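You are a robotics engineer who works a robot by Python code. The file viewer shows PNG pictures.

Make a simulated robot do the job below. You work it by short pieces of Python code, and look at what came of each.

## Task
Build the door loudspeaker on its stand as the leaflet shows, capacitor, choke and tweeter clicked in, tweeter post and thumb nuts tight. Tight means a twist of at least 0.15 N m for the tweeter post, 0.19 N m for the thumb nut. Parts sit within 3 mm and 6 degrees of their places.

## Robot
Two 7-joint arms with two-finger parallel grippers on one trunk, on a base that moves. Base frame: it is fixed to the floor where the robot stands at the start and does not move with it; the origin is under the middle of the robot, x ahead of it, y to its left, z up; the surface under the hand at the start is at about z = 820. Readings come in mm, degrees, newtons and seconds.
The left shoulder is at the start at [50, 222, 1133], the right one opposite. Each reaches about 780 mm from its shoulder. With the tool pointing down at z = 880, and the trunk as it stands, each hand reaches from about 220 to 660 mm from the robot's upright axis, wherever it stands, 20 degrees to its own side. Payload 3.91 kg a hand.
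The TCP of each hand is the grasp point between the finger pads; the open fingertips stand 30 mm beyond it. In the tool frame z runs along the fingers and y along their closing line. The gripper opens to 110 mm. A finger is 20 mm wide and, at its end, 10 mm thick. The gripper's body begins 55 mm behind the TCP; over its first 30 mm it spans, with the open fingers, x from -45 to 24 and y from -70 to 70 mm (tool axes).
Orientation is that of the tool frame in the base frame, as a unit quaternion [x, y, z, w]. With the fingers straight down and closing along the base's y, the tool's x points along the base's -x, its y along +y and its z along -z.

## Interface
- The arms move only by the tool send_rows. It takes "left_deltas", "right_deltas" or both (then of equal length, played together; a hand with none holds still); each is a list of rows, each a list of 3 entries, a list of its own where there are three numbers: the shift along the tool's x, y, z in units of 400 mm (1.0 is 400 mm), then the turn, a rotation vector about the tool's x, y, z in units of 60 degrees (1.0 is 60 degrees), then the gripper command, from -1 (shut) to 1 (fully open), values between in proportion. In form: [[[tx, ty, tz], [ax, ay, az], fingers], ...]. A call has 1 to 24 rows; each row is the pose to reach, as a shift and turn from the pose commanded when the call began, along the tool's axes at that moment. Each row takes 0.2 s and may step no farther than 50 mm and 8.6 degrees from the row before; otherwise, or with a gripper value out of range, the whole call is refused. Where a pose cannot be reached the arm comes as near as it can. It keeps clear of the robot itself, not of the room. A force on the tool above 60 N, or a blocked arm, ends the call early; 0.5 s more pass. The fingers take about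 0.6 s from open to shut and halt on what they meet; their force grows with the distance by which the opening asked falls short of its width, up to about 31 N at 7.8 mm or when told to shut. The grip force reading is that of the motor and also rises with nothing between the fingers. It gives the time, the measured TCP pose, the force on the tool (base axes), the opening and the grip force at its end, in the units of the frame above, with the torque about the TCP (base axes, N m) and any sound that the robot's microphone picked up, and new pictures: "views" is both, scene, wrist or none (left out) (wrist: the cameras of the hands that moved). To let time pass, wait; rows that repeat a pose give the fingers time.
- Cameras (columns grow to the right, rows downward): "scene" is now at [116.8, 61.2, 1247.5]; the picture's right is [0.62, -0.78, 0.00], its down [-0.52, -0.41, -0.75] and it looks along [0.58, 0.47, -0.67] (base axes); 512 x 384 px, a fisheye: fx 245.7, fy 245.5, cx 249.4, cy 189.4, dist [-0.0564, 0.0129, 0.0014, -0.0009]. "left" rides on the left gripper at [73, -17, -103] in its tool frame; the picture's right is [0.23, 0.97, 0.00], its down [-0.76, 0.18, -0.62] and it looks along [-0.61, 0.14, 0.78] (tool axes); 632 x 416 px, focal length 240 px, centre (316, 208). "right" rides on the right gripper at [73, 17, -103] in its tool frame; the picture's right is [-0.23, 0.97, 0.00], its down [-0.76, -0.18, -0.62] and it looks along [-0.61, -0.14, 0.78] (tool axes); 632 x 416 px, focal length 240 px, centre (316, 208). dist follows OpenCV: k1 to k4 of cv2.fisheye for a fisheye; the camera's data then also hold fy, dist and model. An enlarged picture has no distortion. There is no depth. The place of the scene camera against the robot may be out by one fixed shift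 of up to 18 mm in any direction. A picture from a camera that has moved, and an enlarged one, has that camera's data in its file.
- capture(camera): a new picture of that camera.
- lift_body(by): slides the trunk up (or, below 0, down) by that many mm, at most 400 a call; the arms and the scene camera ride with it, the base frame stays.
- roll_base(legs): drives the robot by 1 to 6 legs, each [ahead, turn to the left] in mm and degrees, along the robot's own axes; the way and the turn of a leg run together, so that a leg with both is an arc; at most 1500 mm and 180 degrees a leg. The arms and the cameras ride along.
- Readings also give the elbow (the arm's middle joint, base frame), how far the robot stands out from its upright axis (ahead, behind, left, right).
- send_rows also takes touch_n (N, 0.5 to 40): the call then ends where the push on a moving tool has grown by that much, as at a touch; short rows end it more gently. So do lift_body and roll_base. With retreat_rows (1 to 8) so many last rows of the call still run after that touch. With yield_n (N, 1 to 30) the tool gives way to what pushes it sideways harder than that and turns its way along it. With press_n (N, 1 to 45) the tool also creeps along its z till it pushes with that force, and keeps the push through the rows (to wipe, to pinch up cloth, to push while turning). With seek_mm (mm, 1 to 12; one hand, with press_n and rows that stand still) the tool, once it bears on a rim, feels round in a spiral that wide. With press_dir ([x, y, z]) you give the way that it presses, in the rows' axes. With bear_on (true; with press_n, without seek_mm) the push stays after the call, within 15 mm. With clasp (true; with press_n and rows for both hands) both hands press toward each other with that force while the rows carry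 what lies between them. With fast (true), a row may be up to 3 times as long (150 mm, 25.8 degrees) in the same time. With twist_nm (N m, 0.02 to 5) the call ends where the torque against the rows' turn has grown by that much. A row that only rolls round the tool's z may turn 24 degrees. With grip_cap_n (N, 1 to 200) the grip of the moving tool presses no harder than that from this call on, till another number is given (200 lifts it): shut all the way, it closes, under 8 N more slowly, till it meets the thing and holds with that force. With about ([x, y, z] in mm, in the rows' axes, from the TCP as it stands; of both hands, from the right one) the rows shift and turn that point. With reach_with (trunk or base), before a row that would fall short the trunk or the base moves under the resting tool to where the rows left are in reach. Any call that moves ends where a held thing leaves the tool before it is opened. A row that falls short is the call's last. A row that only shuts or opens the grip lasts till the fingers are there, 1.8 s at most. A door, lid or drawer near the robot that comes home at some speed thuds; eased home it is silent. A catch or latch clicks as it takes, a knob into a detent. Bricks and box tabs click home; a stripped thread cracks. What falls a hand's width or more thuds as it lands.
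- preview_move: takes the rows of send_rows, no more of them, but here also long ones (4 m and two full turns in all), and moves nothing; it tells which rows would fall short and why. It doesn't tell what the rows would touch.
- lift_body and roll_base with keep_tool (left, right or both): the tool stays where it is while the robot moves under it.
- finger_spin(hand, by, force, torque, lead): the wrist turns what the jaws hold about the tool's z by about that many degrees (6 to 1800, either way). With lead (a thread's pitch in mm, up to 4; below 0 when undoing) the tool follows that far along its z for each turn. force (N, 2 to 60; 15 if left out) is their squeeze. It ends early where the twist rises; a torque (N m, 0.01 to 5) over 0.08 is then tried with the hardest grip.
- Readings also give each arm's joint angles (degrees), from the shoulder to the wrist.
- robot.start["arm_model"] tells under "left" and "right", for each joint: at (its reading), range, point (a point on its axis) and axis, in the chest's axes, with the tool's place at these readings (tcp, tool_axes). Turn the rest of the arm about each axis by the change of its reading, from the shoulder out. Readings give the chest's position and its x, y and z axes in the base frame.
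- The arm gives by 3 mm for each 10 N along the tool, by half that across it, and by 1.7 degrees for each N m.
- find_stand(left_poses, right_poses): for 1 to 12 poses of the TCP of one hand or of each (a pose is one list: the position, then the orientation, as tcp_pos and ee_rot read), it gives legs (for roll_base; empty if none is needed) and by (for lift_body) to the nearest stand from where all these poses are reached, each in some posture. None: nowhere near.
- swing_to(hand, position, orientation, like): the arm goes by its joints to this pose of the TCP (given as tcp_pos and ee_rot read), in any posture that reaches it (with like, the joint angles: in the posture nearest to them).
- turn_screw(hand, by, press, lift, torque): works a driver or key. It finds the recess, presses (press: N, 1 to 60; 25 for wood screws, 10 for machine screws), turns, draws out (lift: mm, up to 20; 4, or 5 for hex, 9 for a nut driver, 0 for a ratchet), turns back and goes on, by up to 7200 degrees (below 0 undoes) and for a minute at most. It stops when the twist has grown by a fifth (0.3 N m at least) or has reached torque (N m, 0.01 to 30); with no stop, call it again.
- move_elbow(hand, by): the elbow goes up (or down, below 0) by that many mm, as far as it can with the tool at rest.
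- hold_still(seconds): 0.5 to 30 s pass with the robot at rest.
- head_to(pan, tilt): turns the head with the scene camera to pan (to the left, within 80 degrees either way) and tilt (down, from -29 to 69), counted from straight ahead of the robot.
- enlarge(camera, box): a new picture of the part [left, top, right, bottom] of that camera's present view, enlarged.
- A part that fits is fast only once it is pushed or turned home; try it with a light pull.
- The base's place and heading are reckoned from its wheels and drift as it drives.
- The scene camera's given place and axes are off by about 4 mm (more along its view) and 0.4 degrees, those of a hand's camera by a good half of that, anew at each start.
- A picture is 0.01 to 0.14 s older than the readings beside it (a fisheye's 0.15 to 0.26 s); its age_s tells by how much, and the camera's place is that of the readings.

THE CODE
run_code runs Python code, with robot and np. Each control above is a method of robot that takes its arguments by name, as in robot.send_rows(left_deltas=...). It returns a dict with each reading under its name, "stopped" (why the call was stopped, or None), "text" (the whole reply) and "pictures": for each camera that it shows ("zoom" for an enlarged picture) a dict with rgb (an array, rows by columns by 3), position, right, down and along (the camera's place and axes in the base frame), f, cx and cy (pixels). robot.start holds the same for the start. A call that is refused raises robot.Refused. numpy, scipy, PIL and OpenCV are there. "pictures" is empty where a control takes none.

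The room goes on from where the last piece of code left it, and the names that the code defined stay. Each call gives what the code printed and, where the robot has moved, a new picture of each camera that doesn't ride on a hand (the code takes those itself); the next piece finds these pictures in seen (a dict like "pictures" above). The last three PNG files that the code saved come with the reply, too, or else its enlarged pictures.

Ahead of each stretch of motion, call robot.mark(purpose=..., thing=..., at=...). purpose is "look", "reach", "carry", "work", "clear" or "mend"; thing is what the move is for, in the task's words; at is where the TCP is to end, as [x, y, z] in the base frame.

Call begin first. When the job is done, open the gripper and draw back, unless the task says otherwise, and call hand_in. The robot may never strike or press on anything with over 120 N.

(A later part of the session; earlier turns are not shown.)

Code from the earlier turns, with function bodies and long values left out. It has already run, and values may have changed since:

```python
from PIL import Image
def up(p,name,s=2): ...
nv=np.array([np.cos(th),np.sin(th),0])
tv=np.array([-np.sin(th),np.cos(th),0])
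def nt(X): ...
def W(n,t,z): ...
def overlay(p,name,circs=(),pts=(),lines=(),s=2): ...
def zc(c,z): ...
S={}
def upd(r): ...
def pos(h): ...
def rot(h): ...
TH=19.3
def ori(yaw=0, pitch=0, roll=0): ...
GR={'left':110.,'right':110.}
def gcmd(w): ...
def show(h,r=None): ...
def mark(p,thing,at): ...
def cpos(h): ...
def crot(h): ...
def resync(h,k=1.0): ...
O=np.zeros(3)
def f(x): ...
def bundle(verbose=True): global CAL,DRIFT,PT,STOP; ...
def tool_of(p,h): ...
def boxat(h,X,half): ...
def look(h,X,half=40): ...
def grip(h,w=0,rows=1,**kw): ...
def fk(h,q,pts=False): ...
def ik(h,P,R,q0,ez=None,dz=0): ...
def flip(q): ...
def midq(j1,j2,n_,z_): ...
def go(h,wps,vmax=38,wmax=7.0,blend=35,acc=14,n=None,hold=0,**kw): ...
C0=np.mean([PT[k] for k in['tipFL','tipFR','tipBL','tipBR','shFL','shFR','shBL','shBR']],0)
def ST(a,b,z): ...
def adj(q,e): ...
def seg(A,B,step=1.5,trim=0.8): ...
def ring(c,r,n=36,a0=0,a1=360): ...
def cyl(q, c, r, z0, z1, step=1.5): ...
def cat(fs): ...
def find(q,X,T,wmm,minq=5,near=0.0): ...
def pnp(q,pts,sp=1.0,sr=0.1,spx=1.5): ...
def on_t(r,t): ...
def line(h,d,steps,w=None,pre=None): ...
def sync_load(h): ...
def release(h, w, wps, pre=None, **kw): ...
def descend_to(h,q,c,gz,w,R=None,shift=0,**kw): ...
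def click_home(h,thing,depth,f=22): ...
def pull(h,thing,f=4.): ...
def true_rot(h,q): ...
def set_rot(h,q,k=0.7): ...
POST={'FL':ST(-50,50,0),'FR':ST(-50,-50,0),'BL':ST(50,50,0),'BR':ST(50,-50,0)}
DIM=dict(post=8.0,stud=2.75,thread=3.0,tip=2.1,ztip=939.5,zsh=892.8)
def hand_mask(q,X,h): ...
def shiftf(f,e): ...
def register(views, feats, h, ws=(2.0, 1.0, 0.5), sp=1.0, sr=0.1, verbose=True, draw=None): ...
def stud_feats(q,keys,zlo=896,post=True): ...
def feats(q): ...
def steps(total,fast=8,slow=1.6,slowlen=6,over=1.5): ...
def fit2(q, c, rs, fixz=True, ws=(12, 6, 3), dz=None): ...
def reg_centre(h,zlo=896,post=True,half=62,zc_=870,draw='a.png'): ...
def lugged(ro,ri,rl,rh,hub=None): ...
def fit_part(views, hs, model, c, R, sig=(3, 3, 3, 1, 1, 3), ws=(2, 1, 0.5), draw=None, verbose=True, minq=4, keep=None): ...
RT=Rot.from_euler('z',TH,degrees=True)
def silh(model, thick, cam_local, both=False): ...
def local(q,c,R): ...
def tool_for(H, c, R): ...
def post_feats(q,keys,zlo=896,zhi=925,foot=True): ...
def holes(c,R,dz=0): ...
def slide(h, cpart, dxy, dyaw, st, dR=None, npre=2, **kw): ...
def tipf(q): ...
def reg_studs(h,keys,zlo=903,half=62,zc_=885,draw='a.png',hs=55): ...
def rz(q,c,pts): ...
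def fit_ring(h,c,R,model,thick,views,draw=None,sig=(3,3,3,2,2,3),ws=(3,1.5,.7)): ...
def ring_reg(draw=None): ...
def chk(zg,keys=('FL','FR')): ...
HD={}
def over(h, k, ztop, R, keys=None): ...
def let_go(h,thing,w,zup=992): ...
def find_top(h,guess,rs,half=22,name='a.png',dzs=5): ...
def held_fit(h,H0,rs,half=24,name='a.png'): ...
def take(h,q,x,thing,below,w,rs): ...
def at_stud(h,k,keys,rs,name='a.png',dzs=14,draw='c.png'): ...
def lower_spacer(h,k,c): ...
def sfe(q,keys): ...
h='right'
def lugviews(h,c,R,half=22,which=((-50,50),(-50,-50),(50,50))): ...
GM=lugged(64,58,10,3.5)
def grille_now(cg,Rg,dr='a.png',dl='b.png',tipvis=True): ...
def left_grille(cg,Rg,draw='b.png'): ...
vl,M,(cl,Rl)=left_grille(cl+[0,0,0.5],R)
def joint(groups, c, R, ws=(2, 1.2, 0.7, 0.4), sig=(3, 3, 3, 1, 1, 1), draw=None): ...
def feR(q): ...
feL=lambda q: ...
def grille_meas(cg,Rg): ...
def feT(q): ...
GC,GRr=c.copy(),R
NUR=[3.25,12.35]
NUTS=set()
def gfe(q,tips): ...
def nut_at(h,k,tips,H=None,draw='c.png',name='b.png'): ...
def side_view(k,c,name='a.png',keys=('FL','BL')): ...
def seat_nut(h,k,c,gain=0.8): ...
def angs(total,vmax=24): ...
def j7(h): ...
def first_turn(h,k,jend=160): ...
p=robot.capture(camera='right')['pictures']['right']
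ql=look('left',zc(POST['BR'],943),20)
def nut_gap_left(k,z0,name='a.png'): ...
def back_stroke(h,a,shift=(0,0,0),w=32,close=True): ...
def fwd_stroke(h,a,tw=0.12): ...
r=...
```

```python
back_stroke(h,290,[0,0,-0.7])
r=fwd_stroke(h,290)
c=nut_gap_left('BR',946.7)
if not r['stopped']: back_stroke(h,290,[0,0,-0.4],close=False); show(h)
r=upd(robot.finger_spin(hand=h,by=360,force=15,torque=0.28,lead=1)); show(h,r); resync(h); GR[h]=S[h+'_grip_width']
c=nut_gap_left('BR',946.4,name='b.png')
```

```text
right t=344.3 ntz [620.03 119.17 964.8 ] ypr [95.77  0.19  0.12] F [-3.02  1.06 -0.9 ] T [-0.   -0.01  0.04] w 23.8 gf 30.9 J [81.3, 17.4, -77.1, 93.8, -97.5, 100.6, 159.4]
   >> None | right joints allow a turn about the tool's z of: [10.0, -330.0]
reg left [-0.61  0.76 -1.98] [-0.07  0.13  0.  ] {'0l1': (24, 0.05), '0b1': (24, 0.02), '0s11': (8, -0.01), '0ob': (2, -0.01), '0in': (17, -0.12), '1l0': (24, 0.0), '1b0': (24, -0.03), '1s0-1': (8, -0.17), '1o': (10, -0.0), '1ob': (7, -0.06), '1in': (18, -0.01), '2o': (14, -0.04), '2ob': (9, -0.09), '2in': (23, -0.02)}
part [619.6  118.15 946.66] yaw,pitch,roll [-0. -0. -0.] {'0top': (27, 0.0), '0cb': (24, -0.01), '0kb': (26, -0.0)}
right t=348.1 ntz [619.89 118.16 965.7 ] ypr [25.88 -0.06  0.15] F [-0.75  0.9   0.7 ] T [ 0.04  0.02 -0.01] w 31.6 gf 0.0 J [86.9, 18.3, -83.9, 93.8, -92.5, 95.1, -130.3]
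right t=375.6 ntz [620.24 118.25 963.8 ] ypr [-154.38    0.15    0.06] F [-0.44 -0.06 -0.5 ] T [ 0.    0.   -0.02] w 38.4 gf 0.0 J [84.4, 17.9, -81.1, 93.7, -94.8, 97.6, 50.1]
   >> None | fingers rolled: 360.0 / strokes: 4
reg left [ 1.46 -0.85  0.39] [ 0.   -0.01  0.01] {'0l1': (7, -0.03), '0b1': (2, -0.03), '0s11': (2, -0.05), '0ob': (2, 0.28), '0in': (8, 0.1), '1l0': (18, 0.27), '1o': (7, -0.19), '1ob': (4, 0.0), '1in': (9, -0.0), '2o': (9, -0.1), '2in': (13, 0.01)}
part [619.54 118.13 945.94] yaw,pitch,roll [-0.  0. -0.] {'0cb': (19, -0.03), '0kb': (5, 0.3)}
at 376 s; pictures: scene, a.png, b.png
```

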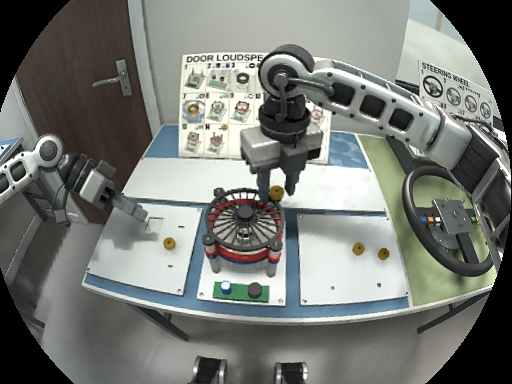

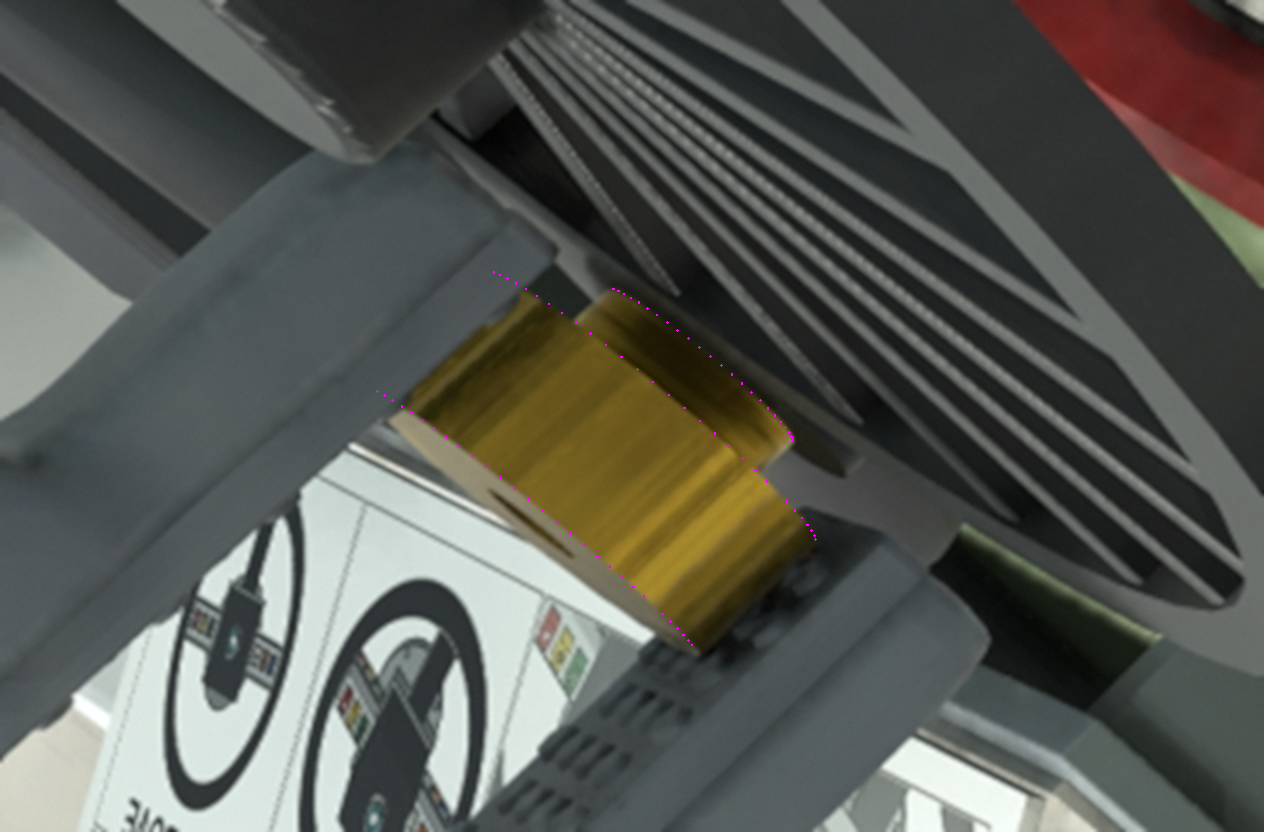

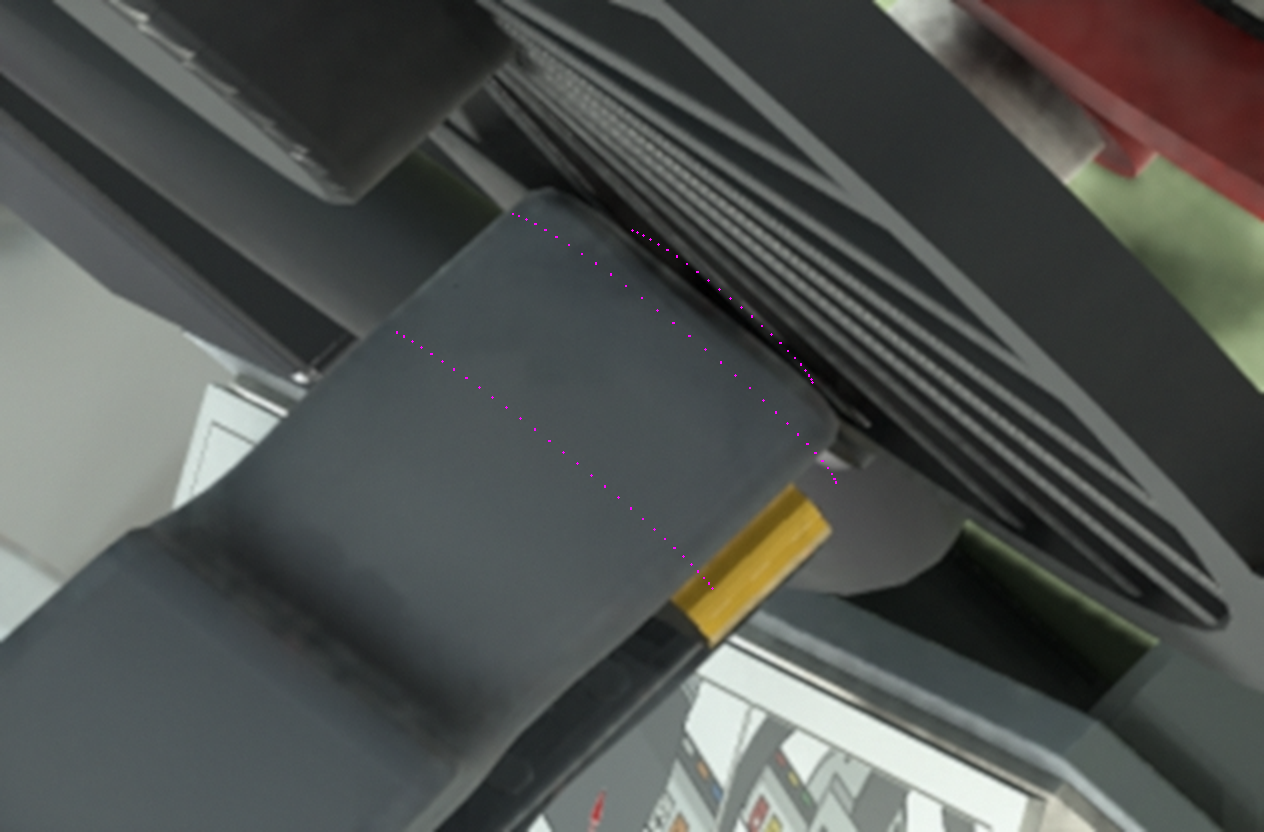

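```python
p=robot.capture(camera='right')['pictures']['right']; up(p,'a.png')
vl=[look('left',zc(POST[k],925),30) for k in ('FL','BL')]+[look('left',zc(C0,915),80),look('left',zc(POST['BR'],925),30)]
Image.fromarray(np.vstack([np.hstack([vl[0]['rgb'],vl[1]['rgb']]),np.hstack([vl[2]['rgb'],vl[3]['rgb']])]).astype('uint8')).save('b.png')
qs=look('scene',zc(C0,915),100); up(qs,'c.png')
print(r['text'][-300:])
```

```text
k travel left (down, up): [-386.0, 97.0]
robot x, y, heading: [131.4, 192.8, 19.9]
stands out: [529.0, 293.0, 573.0, 354.0]
chest position: [132.8, 193.3, 1144.3]
chest axes: [[0.9413, 0.3374, 0.0], [-0.3374, 0.9413, 0.0], [0.0, 0.0, 1.0]]
head pan, tilt: [3.9, 46.0]
fingers rolled: 360.0
strokes: 4
at 376 s; pictures: a.png, b.png, c.png
```

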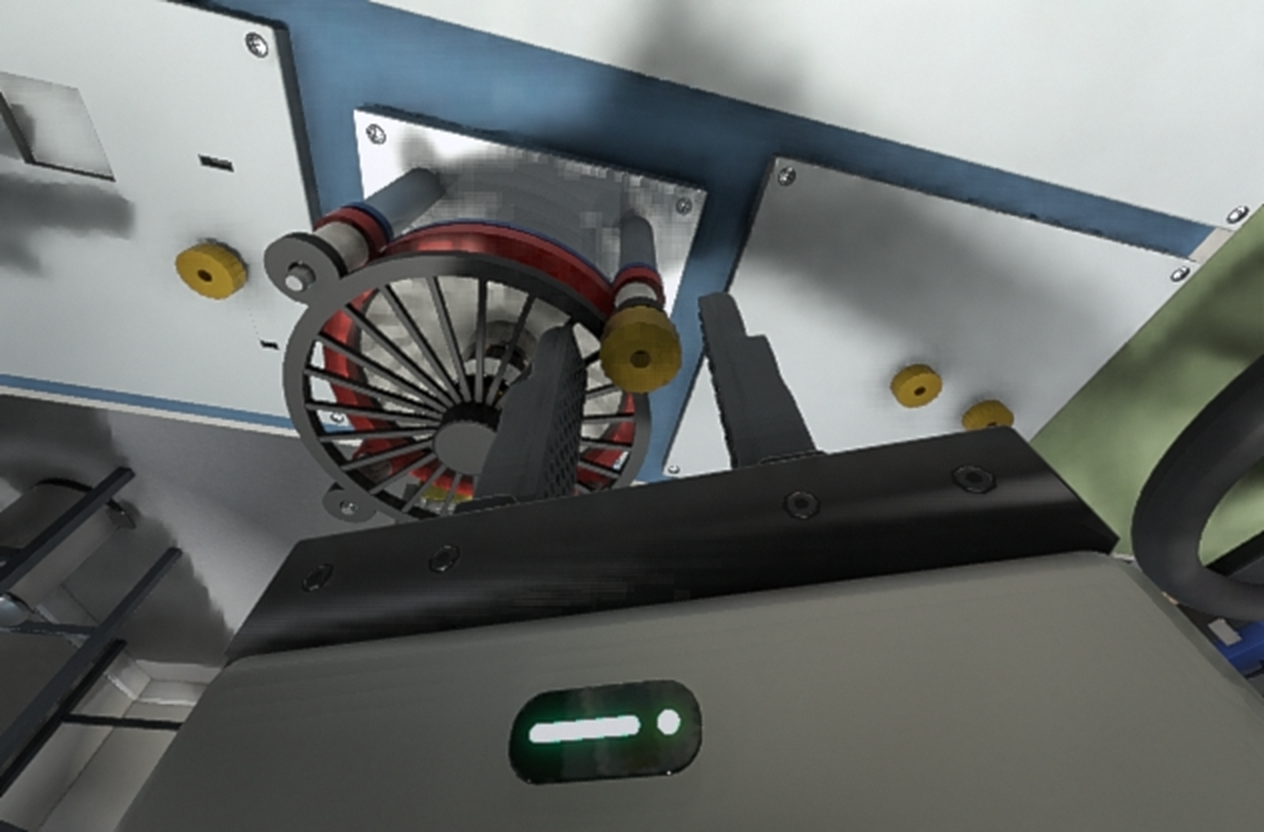

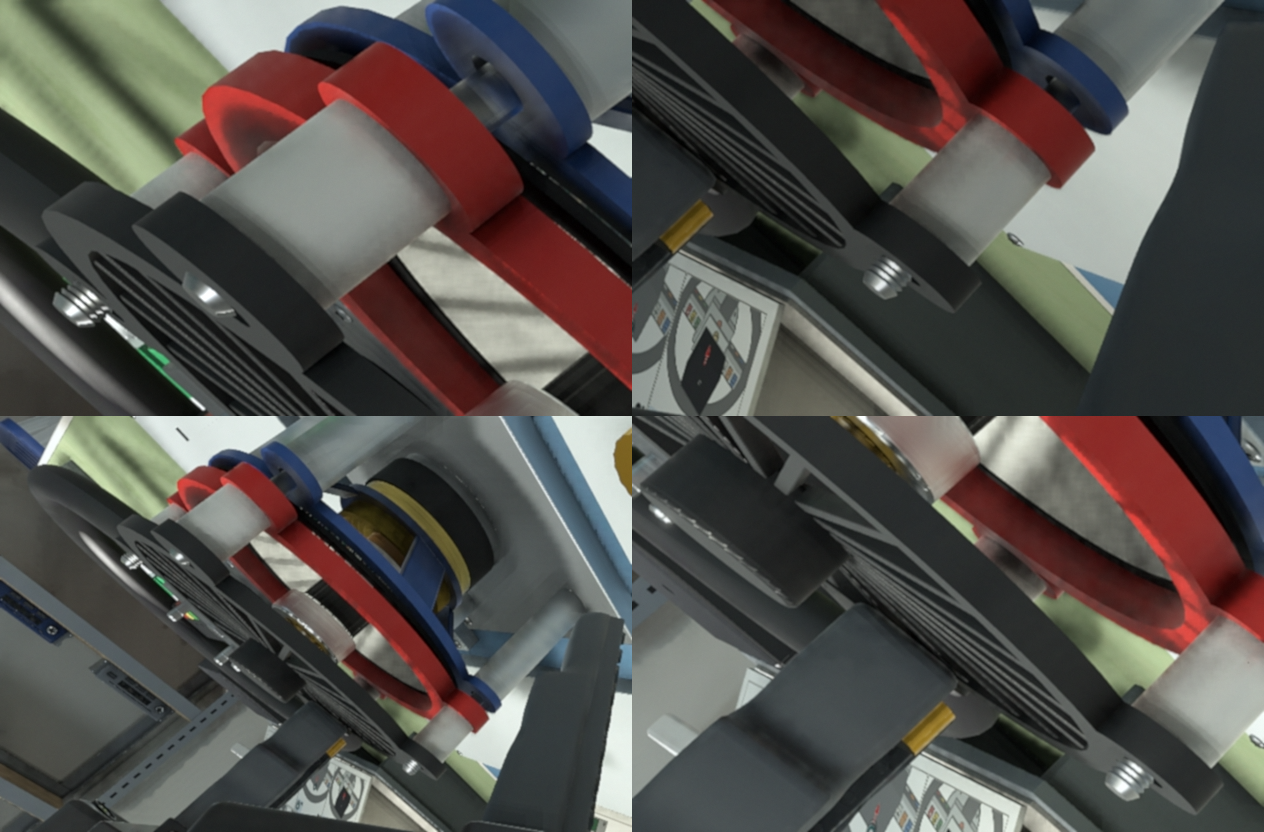

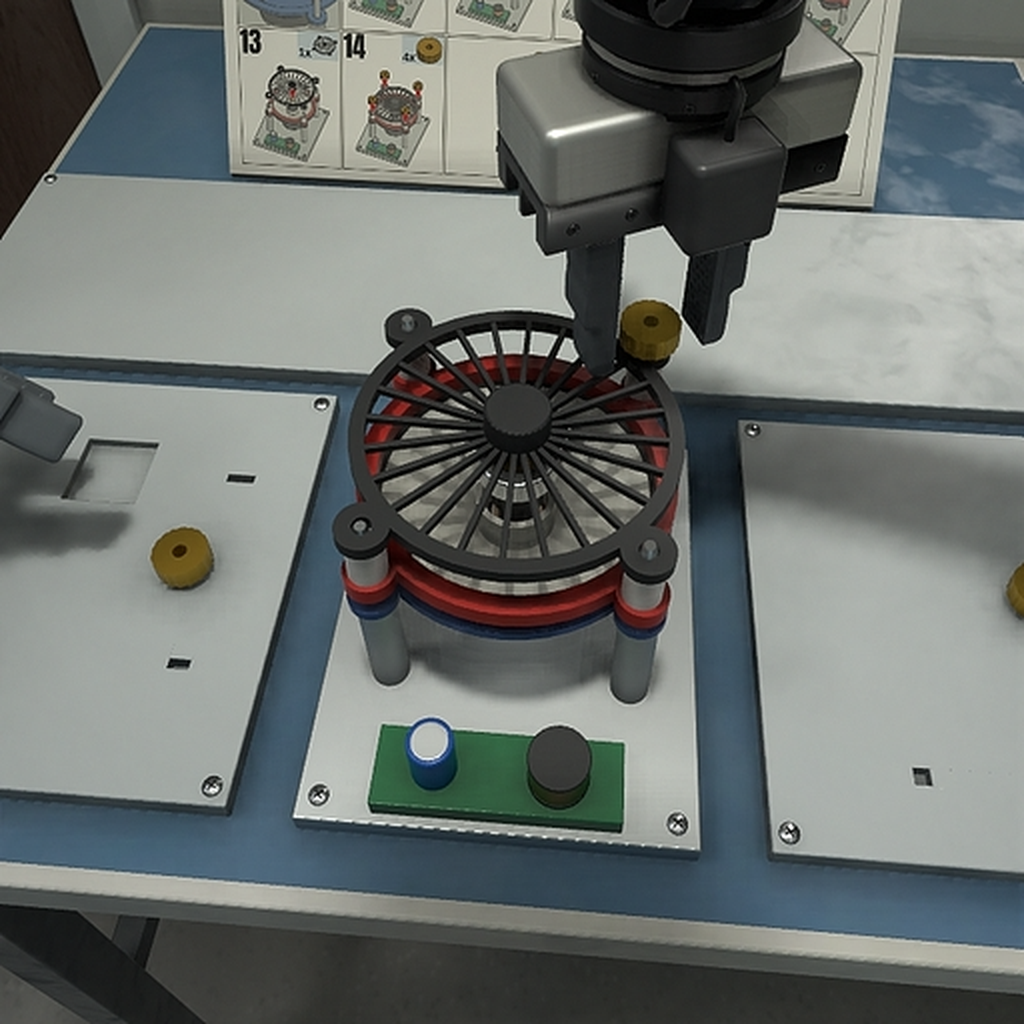

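```python
mark('mend','thumb nut',zc(POST['BR'],965.5))
g=gcmd(32); sh=[float(v) for v in rot(h).inv().apply([0,0,1.5])/400]
rows=[[sh,[0,0,8/60],g]]+[[sh,[0,0,float(x_)/60],g] for x_ in 8+angs(100)]+[[sh,[0,0,108/60],-1]]
r=upd(robot.send_rows(right_deltas=rows,views='none')); resync(h); show(h,r); GR[h]=0
r=fwd_stroke(h,-270,tw=0.2) if False else None
rows=[[[0,0,0],[0,0,-float(x_)/60],-1] for x_ in angs(270)]
r=upd(robot.send_rows(right_deltas=rows,views='none',twist_nm=0.25)); resync(h); show(h,r)
vl=[look('left',zc(POST[k],920),30) for k in ('FL','BL')]+[look('left',zc(C0,915),80),look('left',zc(POST['BR'],935),22)]
Image.fromarray(np.vstack([np.hstack([vl[0]['rgb'],vl[1]['rgb']]),np.hstack([vl[2]['rgb'],vl[3]['rgb']])]).astype('uint8')).save('b.png')
```

```text
right t=377.9 ntz [620.72 118.71 966.  ] ypr [97.77 -0.16  0.04] F [-0.66  0.55 -0.7 ] T [ 0.03 -0.14  0.04] w 23.9 gf 31.0 J [82.1, 17.5, -78.0, 93.9, -97.1, 100.1, 157.7]
   >> None | right joints allow a turn about the tool's z of: [10.0, -330.0]
right t=381.3 ntz [619.81 117.02 964.9 ] ypr [ 7.66 -0.03 -0.11] F [ 0.47 -0.48  2.9 ] T [0.19 0.02 0.01] w 23.9 gf 30.4 J [87.1, 18.2, -84.0, 93.9, -92.6, 95.3, -111.8]
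   >> None | right joints allow a turn about the tool's z of: [280.0, -60.0]
at 381 s; pictures: scene, b.png
```

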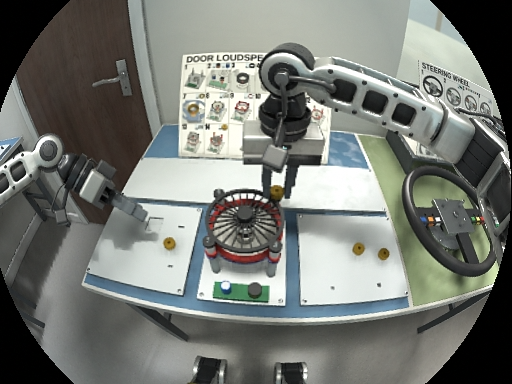

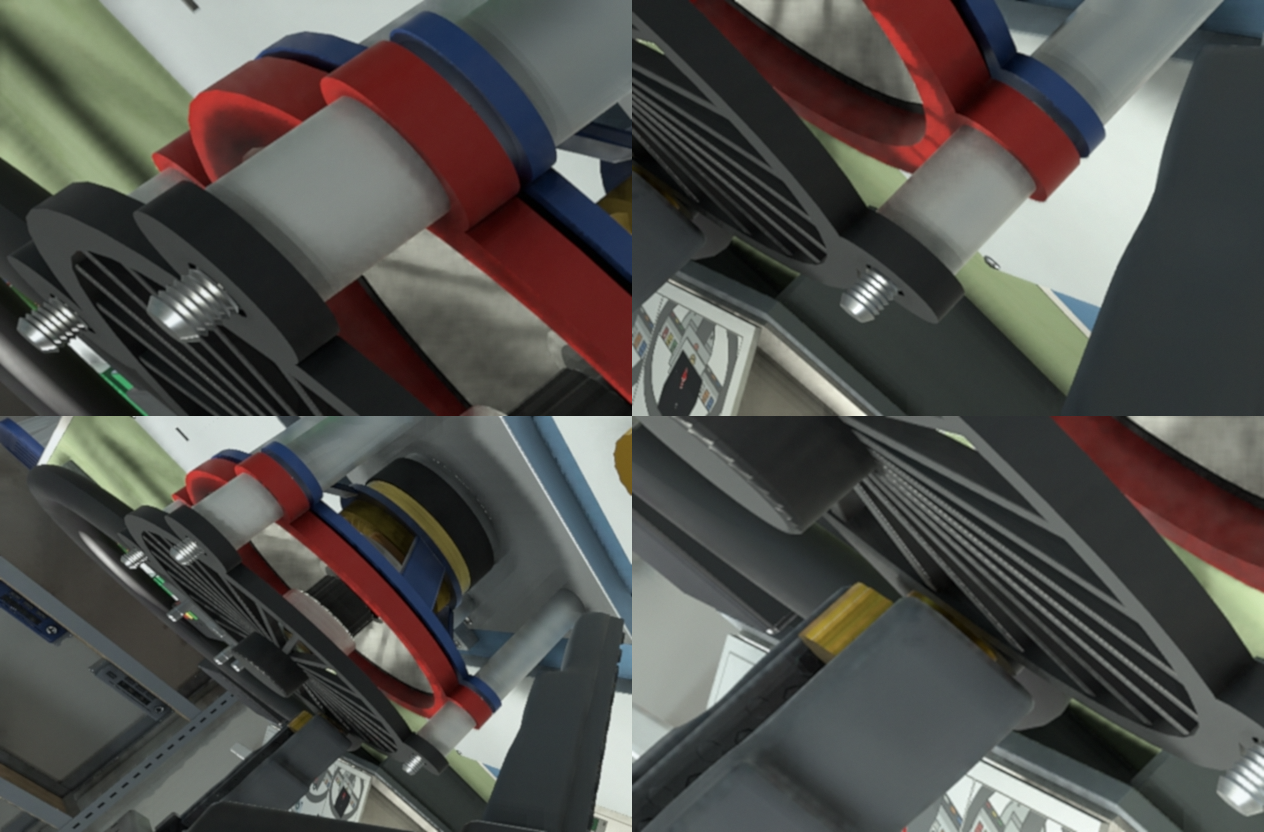

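```python
c=nut_gap_left('BR',946.5)
vs=[look(h,zc(POST['BL'],936),30),look(h,zc(C0,932),100),look(h,zc(POST['BR'],940),34)]
TGT='BR'
vs=register(vs,lambda q:gfe(q,['BL']),h,ws=(2.5,1.5,1.0,0.5),draw='c.png',sp=1.5); q=vs[-1]
xh,e,n_=fit2(q,zc(POST['BR'],946.4),NUR,fixz=True,ws=(8,5,4)); print(nt(xh)-nt(zc(POST['BR'],0)),nt(q['tool'][0])-nt(zc(POST['BR'],0)))
```

```text
reg left [-0.68  1.07 -2.11] [-0.08  0.12  0.02] {'0l1': (24, 0.05), '0b1': (24, 0.03), '0s11': (8, -0.01), '0ob': (2, -0.0), '0in': (17, -0.05), '1l0': (23, -0.02), '1b0': (24, -0.02), '1s0-1': (8, -0.28), '1o': (10, 0.0), '1ob': (7, -0.02), '1in': (17, -0.04), '2o': (14, -0.06), '2ob': (9, -0.09), '2in': (22, -0.05)}
part [619.61 118.16 946.33] yaw,pitch,roll [ 0. -0. -0.] {'0top': (8, -0.03), '0cb': (24, 0.01), '0kb': (8, -0.01)}
reg right [ 0.22 -0.58 -0.25] [-0.03 -0.02  0.01] {'0l0': (21, 0.14), '0o3': (3, 0.07), '0in': (5, 0.08), '0BLtip': (18, 0.08), '1o0': (19, -0.06), '1l0': (23, -0.07), '1o2': (22, -0.04), '1o3': (16, -0.16), '1in': (45, 0.07), '1BLtip': (14, 0.03), '2in': (2, -0.1)}
[  0.58  -0.21 946.4 ] [  0.68  -0.04 965.62]
at 381 s; pictures: a.png, c.png
```

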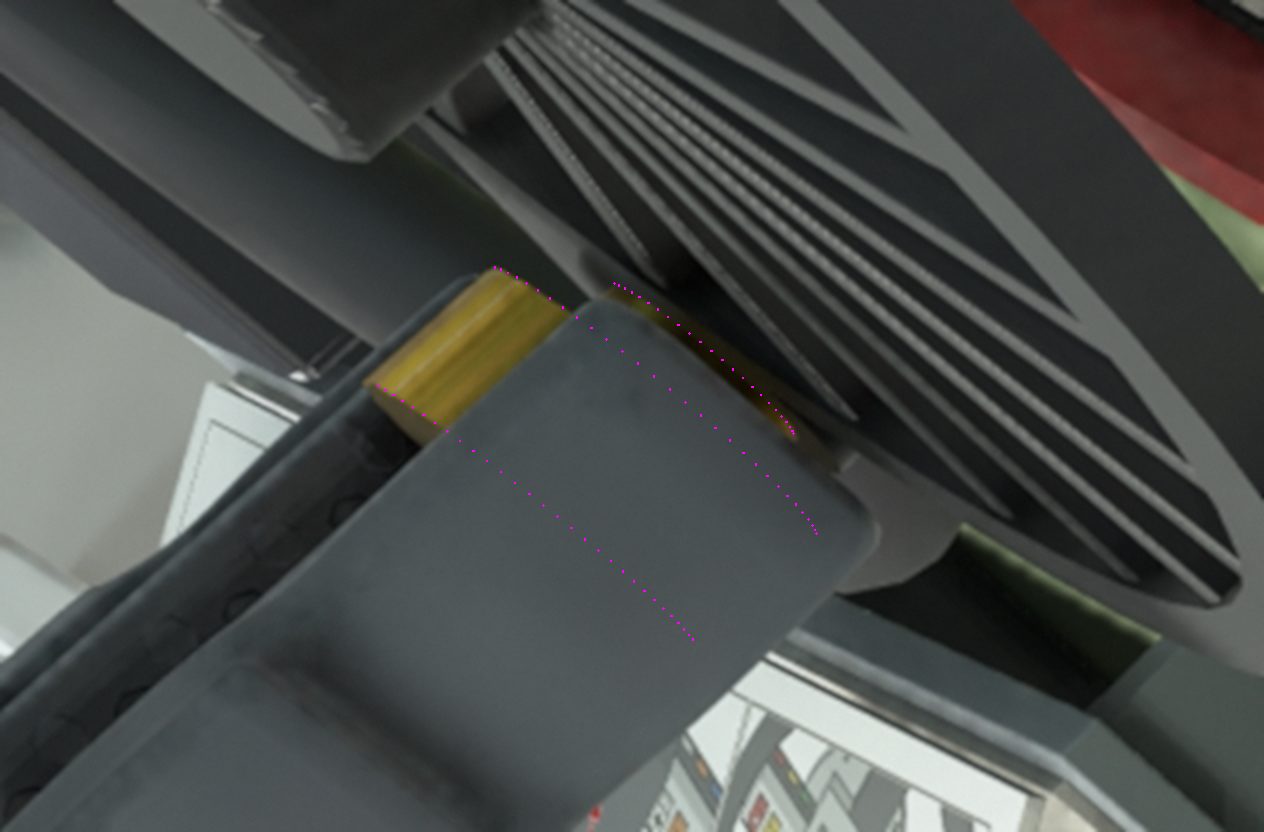

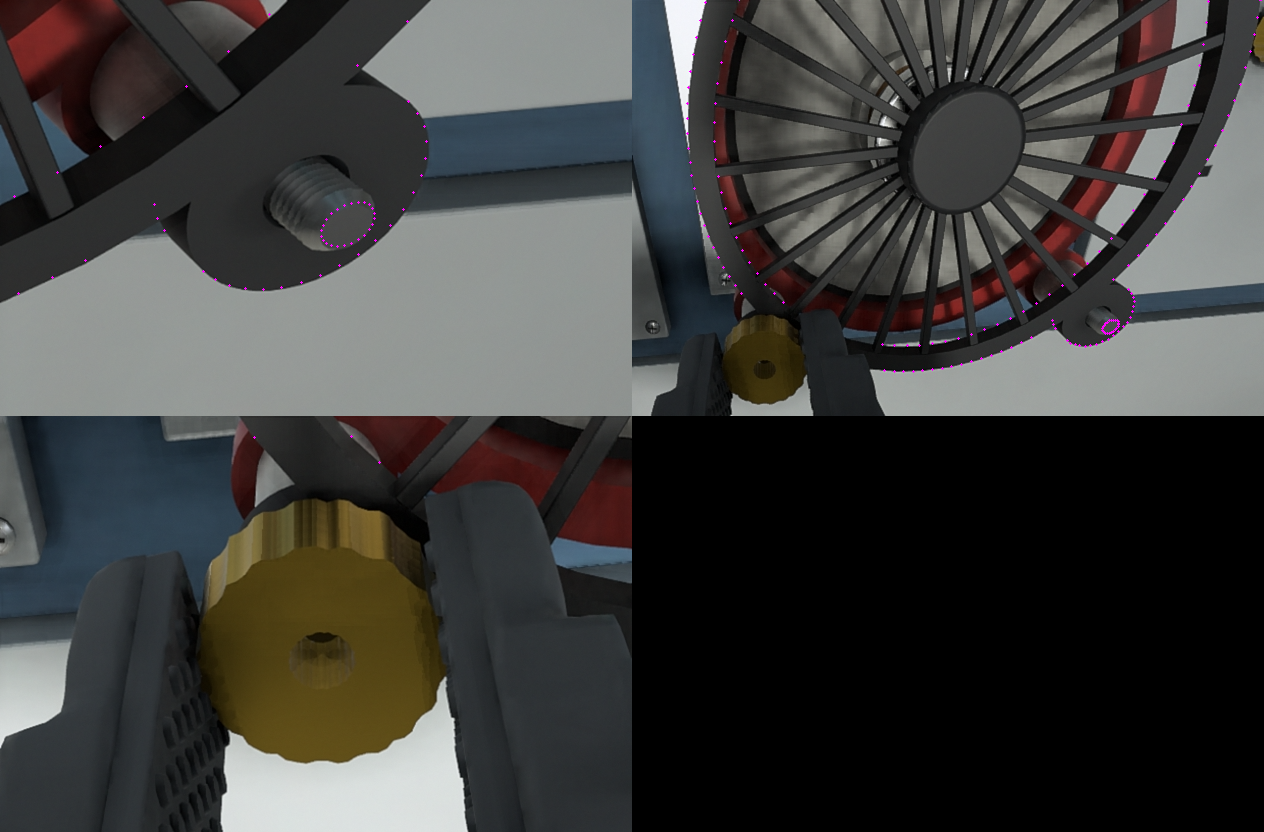

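```python
NUTS.add('BR')
pl=robot.capture(camera='left')['pictures']['left']; print('left cam',nt(np.array(pl['position'])))
Rl_=rot('left'); print([nt(pos('left')+Rl_.apply(v)).round(0).tolist() for v in ([24,70,-55],[24,-70,-55],[-45,70,-55],[-45,-70,-55],[0,20,30],[0,-20,30])])
let_go(h,'thumb nut',36)
nu=W(571.0,-59.6,845.2)
mark('reach','thumb nut',zc(nu,895))
p0=cpos(h)
r=go(h,[(zc(p0,998),crot(h),36),(W(578,-35,985),ori(0),36),(zc(nu,895),ori(0),36)],blend=22)
def find_nut(h,nu):
    q=look(h,nu-[0,0,4],26); best=None
    for dn in (0,-2,2):
      for dt in (0,-1.5,1.5):
        try: x,e,n_=fit2(q,nu+nv*dn+tv*dt,NUR,fixz=True,ws=(16,8,5,4)); x,e,n_=fit2(q,x,NUR,fixz=False,ws=(5,4))
        except Exception: continue
        sc=n_/(e+0.05)
        if best is None or sc>best[0]: best=(sc,x,e,n_)
    _,x,e,n_=best; print('nut',nt(x),round(e,3),n_,'tool',nt(q['tool'][0]))
    overlay(q,'a.png',circs=[(x,r_) for r_ in NUR],s=1); return q,x
q,x=find_nut(h,nu)
```

```text
left cam [501.31 469.39 979.  ]
[[598.0, 477.0, 924.0], [514.0, 384.0, 988.0], [653.0, 448.0, 956.0], [569.0, 356.0, 1019.0], [597.0, 380.0, 893.0], [573.0, 354.0, 911.0]]
right t=384.3 ntz [570.53 -59.09 895.7 ] ypr [ 0.15 -0.15 -0.21] F [-0.02  0.54  0.5 ] T [0.03 0.04 0.02] w 35.5 gf 0.0 J [76.1, 53.8, -85.0, 118.0, -100.1, 88.7, -115.5]
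   >> None | right joints allow a turn about the tool's z of: [290.0, -50.0]
   meas-cmd [-0.47  0.51  0.7 ] [ 0.15 -0.15 -0.21]
nut [570.43 -59.21 845.79] 0.067 229 tool [569.64 -58.66 898.01]
at 384 s; pictures: scene, a.png
```

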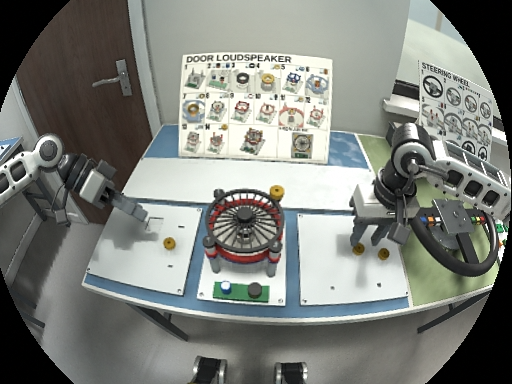

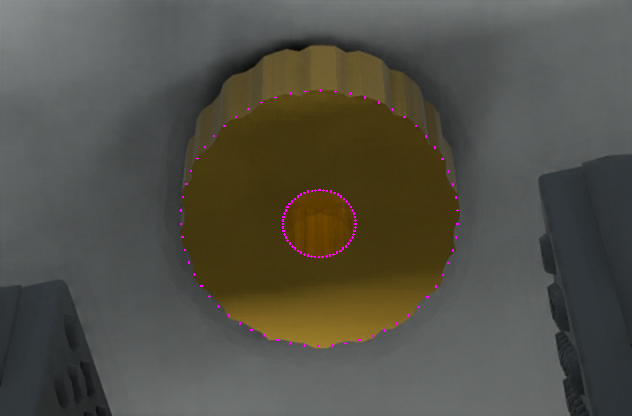

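```python
take(h,q,x,'thumb nut',19.5,35,NUR)
assert 22<S['right_grip_width']<26
tgt=over(h,'FL',958,ori(0)); mark('carry','thumb nut',tgt)
p0=cpos(h)
r=go(h,[(zc(p0,920),ori(0),0),(W(552,45,1002),ori(0),0),(zc(tgt,999),ori(0),0),(tgt,ori(0),0)],blend=20)
TGT='FL'
q,c,xh=nut_at(h,'FL',['FR'])
ql=look('left',zc(POST['FL'],943),20); up(ql,'a.png')
```

```text
right t=386.1 ntz [572.26 -59.91 864.2 ] ypr [ 0.15 -0.15 -0.21] F [-0.16 -0.16  0.1 ] T [-0.   -0.01  0.01] w 23.7 gf 30.7 J [72.5, 52.9, -87.1, 116.0, -104.4, 85.0, -116.1]
   >> None | right joints allow a turn about the tool's z of: [290.0, -50.0]
   meas-cmd [ 1.83 -0.7  -1.09] [ 0.15 -0.15 -0.21]
held in tool [ 0.41 -0.07 19.09] 0.04 189
right t=389.2 ntz [520.82 219.5  975.9 ] ypr [-0.07 -0.04 -0.23] F [ 0.   0.  -1.6] T [-0.02 -0.    0.04] w 23.7 gf 30.9 J [87.8, 1.4, -84.5, 98.7, -91.3, 95.9, -82.4]
   >> None | right joints allow a turn about the tool's z of: [250.0, -90.0]
   meas-cmd [ 0.86  1.29 -1.19] [-0.07 -0.04 -0.23]
reg right [-0.47  0.99 -1.79] [0.   0.02 0.04] {'0o1': (7, -0.07), '0o2': (5, -0.06), '0l2': (24, 0.04), '0in': (13, -0.11), '0FRtip': (20, 0.16), '1o1': (24, 0.0), '1o2': (18, -0.04), '1l2': (10, 0.1), '1in': (30, 0.06), '1FRtip': (11, -0.13), '2o1': (6, -0.06), '2in': (2, 0.01)}
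top vs stud [  0.86   0.07 955.54] refit [  0.81   0.11 955.61] 0.072 219 | tool [  1.28   0.21 974.62]
at 389 s; pictures: scene, c.png, b.png, a.png
```

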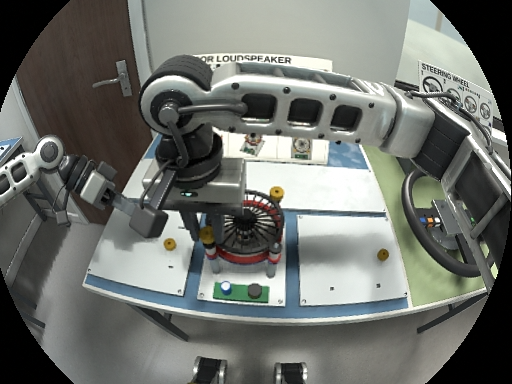

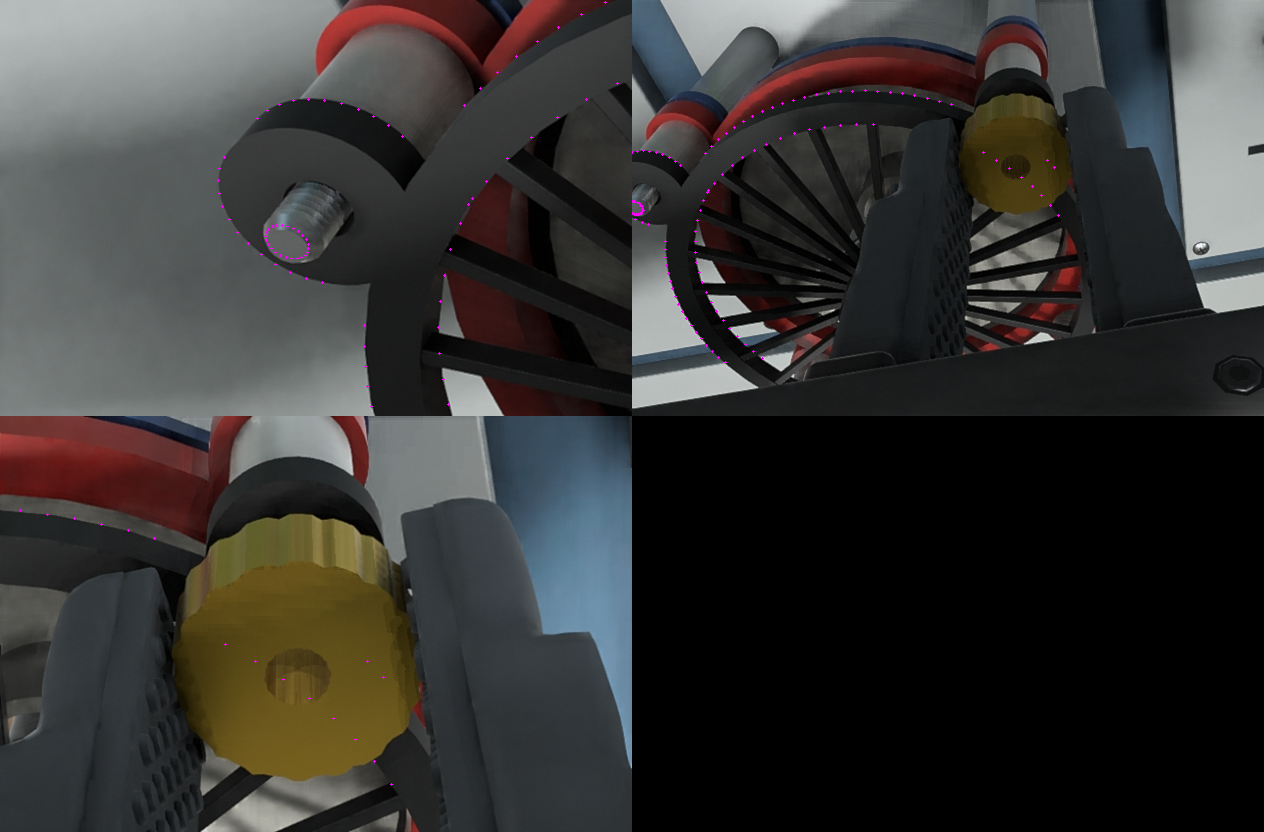

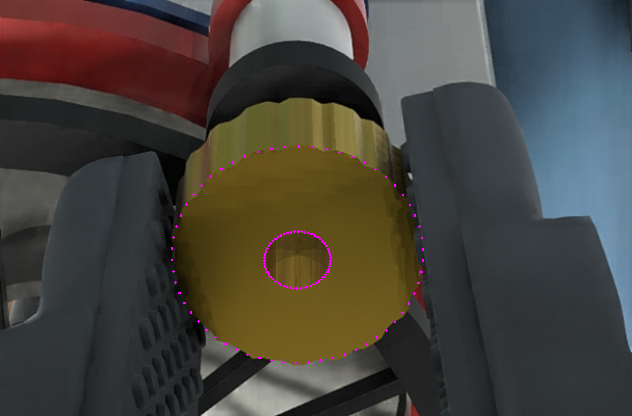

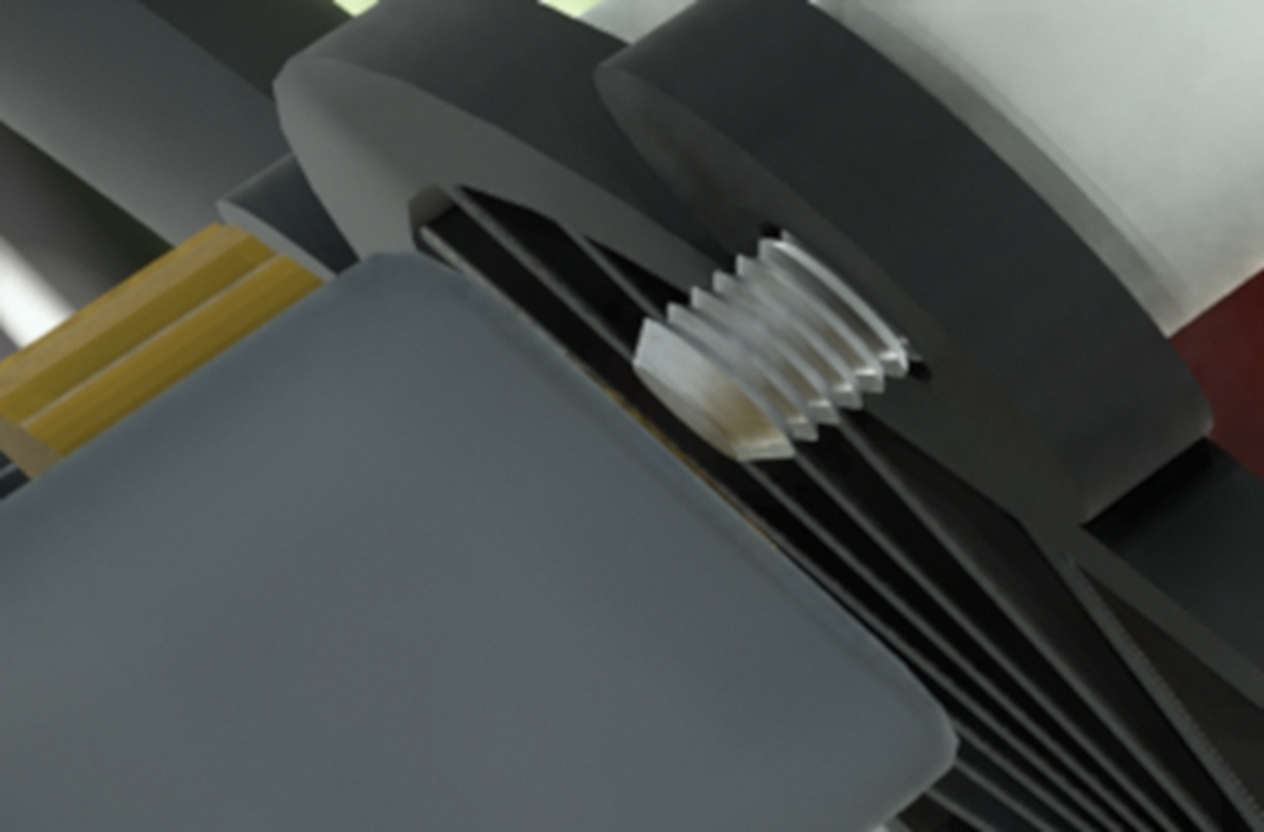

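```python
def pfe(q,tips,posts):
    F={}
    for k in posts:
        c_=POST[k]; az=np.degrees(np.arctan2(*(q['position']-c_)[1::-1]))
        F[k+'foot']=ring(zc(c_,830.5),8,14,az-70,az+70)
        a,b=cyl(q,c_,DIM['post'],836,868,2.5); F[k+'pa']=a; F[k+'pb']=b
    for k in tips: F[k+'tip']=ring(zc(POST[k],939.5),2.1,24)
    return F
def nut_at2(h,k,tips,posts,H=None,draw='c.png',name='b.png',regrille=False):
    global GC,GRr
    H=HD[h] if H is None else H
    c=pos(h)+rot(h).apply(H); mid=(POST[k]+C0)/2
    vs=[look(h,zc(POST[j],936),30) for j in tips]+[look(h,zc(POST[j],850),40) for j in posts]+[look(h,zc(mid,932),80),look(h,c-[0,0,8],34)]
    vs=register(vs,lambda q:pfe(q,tips,posts) if q['f']>0 else {},h,ws=(2.5,1.5,1.0,0.5),draw=draw,sp=1.5); q=vs[-1]
    c=q['tool'][0]+q['tool'][1].apply(H); xh,e,n_=fit2(q,c,NUR,fixz=False,ws=(8,5,4))
    print('top vs stud',nt(c)-nt(zc(POST[k],0)),'refit',nt(xh)-nt(zc(POST[k],0)),round(e,3),n_,'| tool',nt(q['tool'][0])-nt(zc(POST[k],0)))
    if name: overlay(q,name,circs=[(xh,r_) for r_ in NUR],s=1)
    if regrille:
        m={k_:v for k_,v in silh(GM,6,local(q,GC,GRr),False).items() if k_[0]!='h' and not(k_[0]=='l' and k_!='l'+str({'BL':0,'FL':1,'FR':2,'BR':3}[tips[0]]))}
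        GC,GRr=fit_part([vs[0],vs[-2]],[h]*2,m,GC,GRr,sig=(.5,.5,.05,.02,.02,.3),ws=(1.2,.7,.4)); holes(GC,GRr,-6)
    return q,c,xh
q,c,xh=nut_at2(h,'FL',['FR'],['FL','FR'],regrille=True)
```

```text
reg right [-0.72  0.92 -1.95] [0.05 0.06 0.05] {'0FRtip': (22, 0.01), '1FLfoot': (13, -0.06), '1FLpa': (9, -0.12), '1FLpb': (2, 0.06), '2FRfoot': (13, -0.05), '2FRpa': (12, -0.01), '2FRpb': (8, -0.07), '3FLpa': (11, -0.08), '3FLpb': (7, 0.19), '3FRfoot': (13, -0.1), '3FRpa': (12, 0.11), '3FRpb': (12, 0.26), '3FRtip': (21, -0.06)}
top vs stud [  0.58   0.14 955.34] refit [  0.55   0.18 955.38] 0.075 222 | tool [  1.     0.26 974.43]
part [569.74 168.45 932.35] yaw,pitch,roll [-0.   -0.17 -0.04] {'0o1': (7, -0.02), '0o2': (5, -0.09), '0l2': (24, -0.0), '0in': (14, -0.05), '1o1': (24, 0.01), '1o2': (18, -0.09), '1l2': (17, -0.06), '1in': (32, 0.07)}
holes-studs {'FL': [0.18, 0.31, 926.45], 'FR': [0.18, 0.31, 926.53], 'BL': [0.18, 0.3, 926.16], 'BR': [0.18, 0.3, 926.24]}
at 389 s; pictures: c.png, b.png
```

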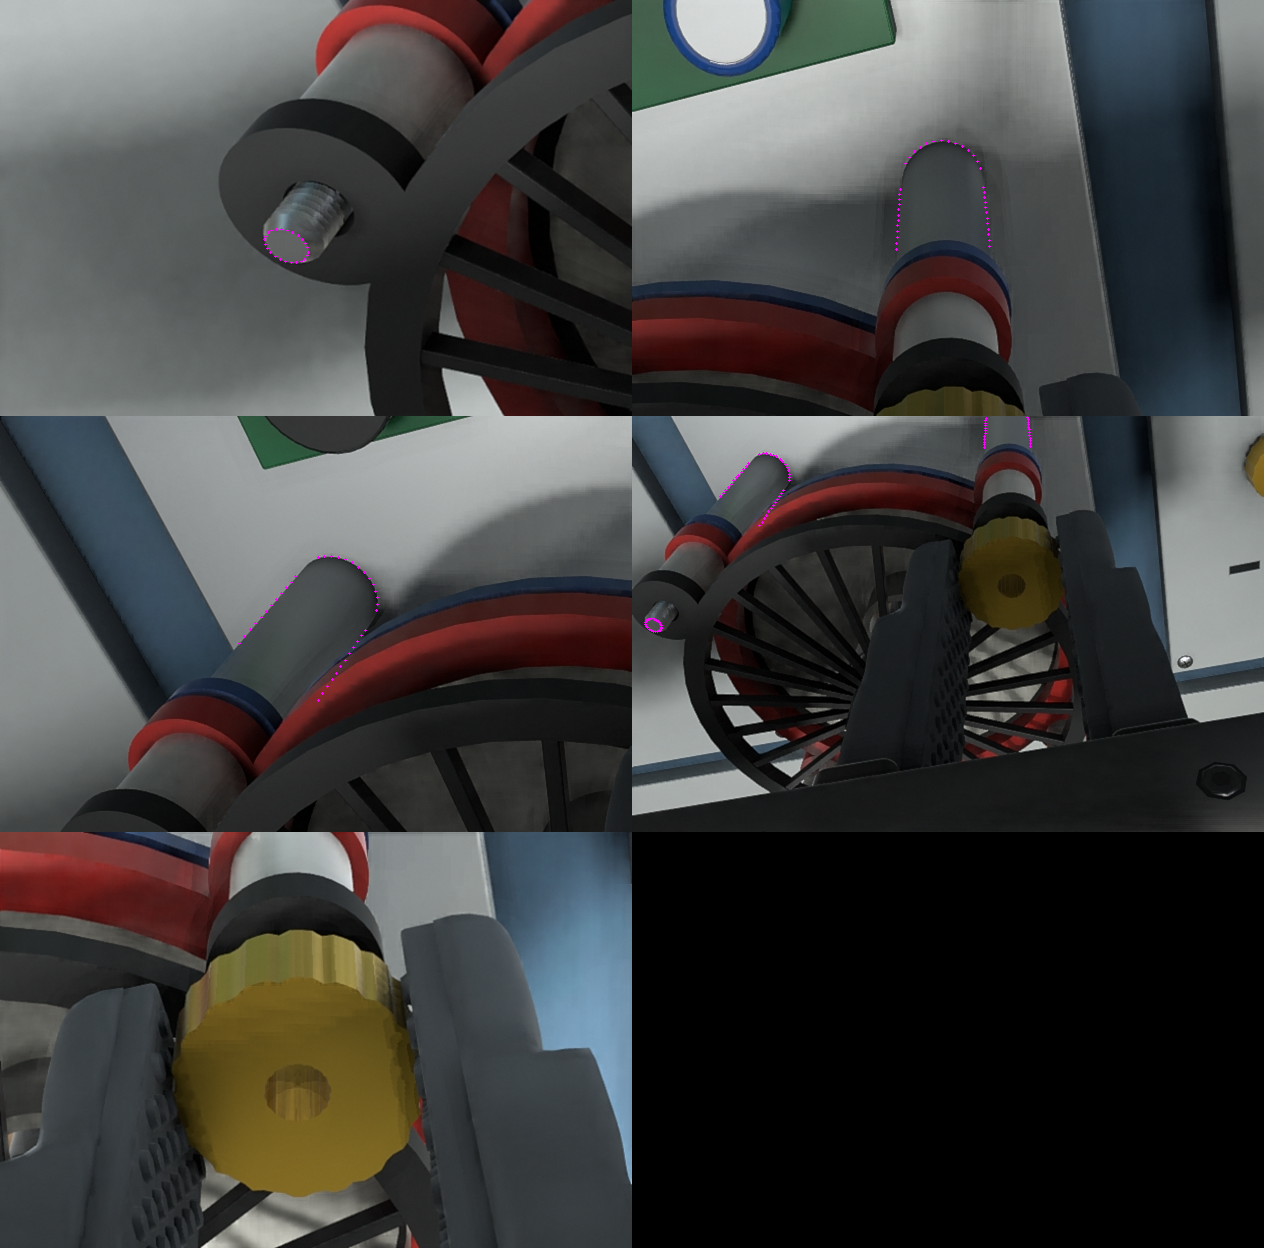

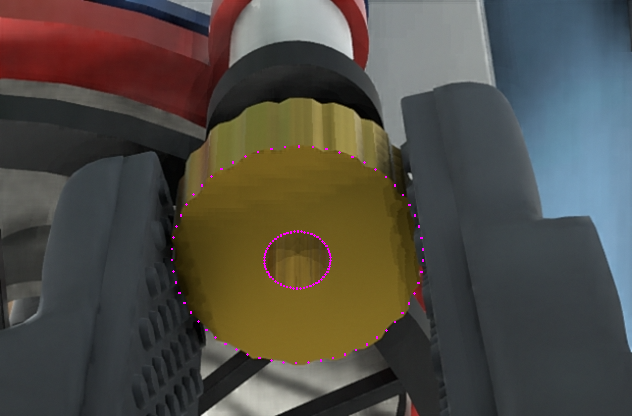

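```python
r=seat_nut(h,'FL',(c+xh)/2,gain=1.0)
q,c,xh=nut_at2(h,'FL',['FR'],['FL','FR'],draw=None)
```

```text
right t=390.7 ntz [520.59 218.84 969.7 ] ypr [-0.07 -0.04 -0.23] F [-0.28  0.42 -0.5 ] T [-0.01  0.03 -0.03] w 23.7 gf 31.1 J [87.4, 1.5, -85.0, 98.9, -91.8, 95.4, -82.4]
   >> None | right joints allow a turn about the tool's z of: [250.0, -90.0]
   meas-cmd [ 1.19  0.79 -1.59] [-0.07 -0.04 -0.23]
reg right [ 0.21 -0.22  0.17] [0.06 0.03 0.05] {'0FRtip': (20, -0.02), '1FLfoot': (13, -0.07), '1FLpa': (6, -0.16), '1FLpb': (3, 0.06), '2FRfoot': (13, -0.1), '2FRpa': (12, -0.01), '2FRpb': (8, -0.0), '3FLpa': (6, -0.08), '3FLpb': (5, -0.08), '3FRfoot': (13, -0.1), '3FRpa': (12, 0.09), '3FRpb': (11, 0.1), '3FRtip': (22, 0.0)}
top vs stud [  0.19   0.24 950.59] refit [  0.18   0.3  950.64] 0.08 229 | tool [  0.62   0.38 969.68]
at 391 s; pictures: scene, b.png
```

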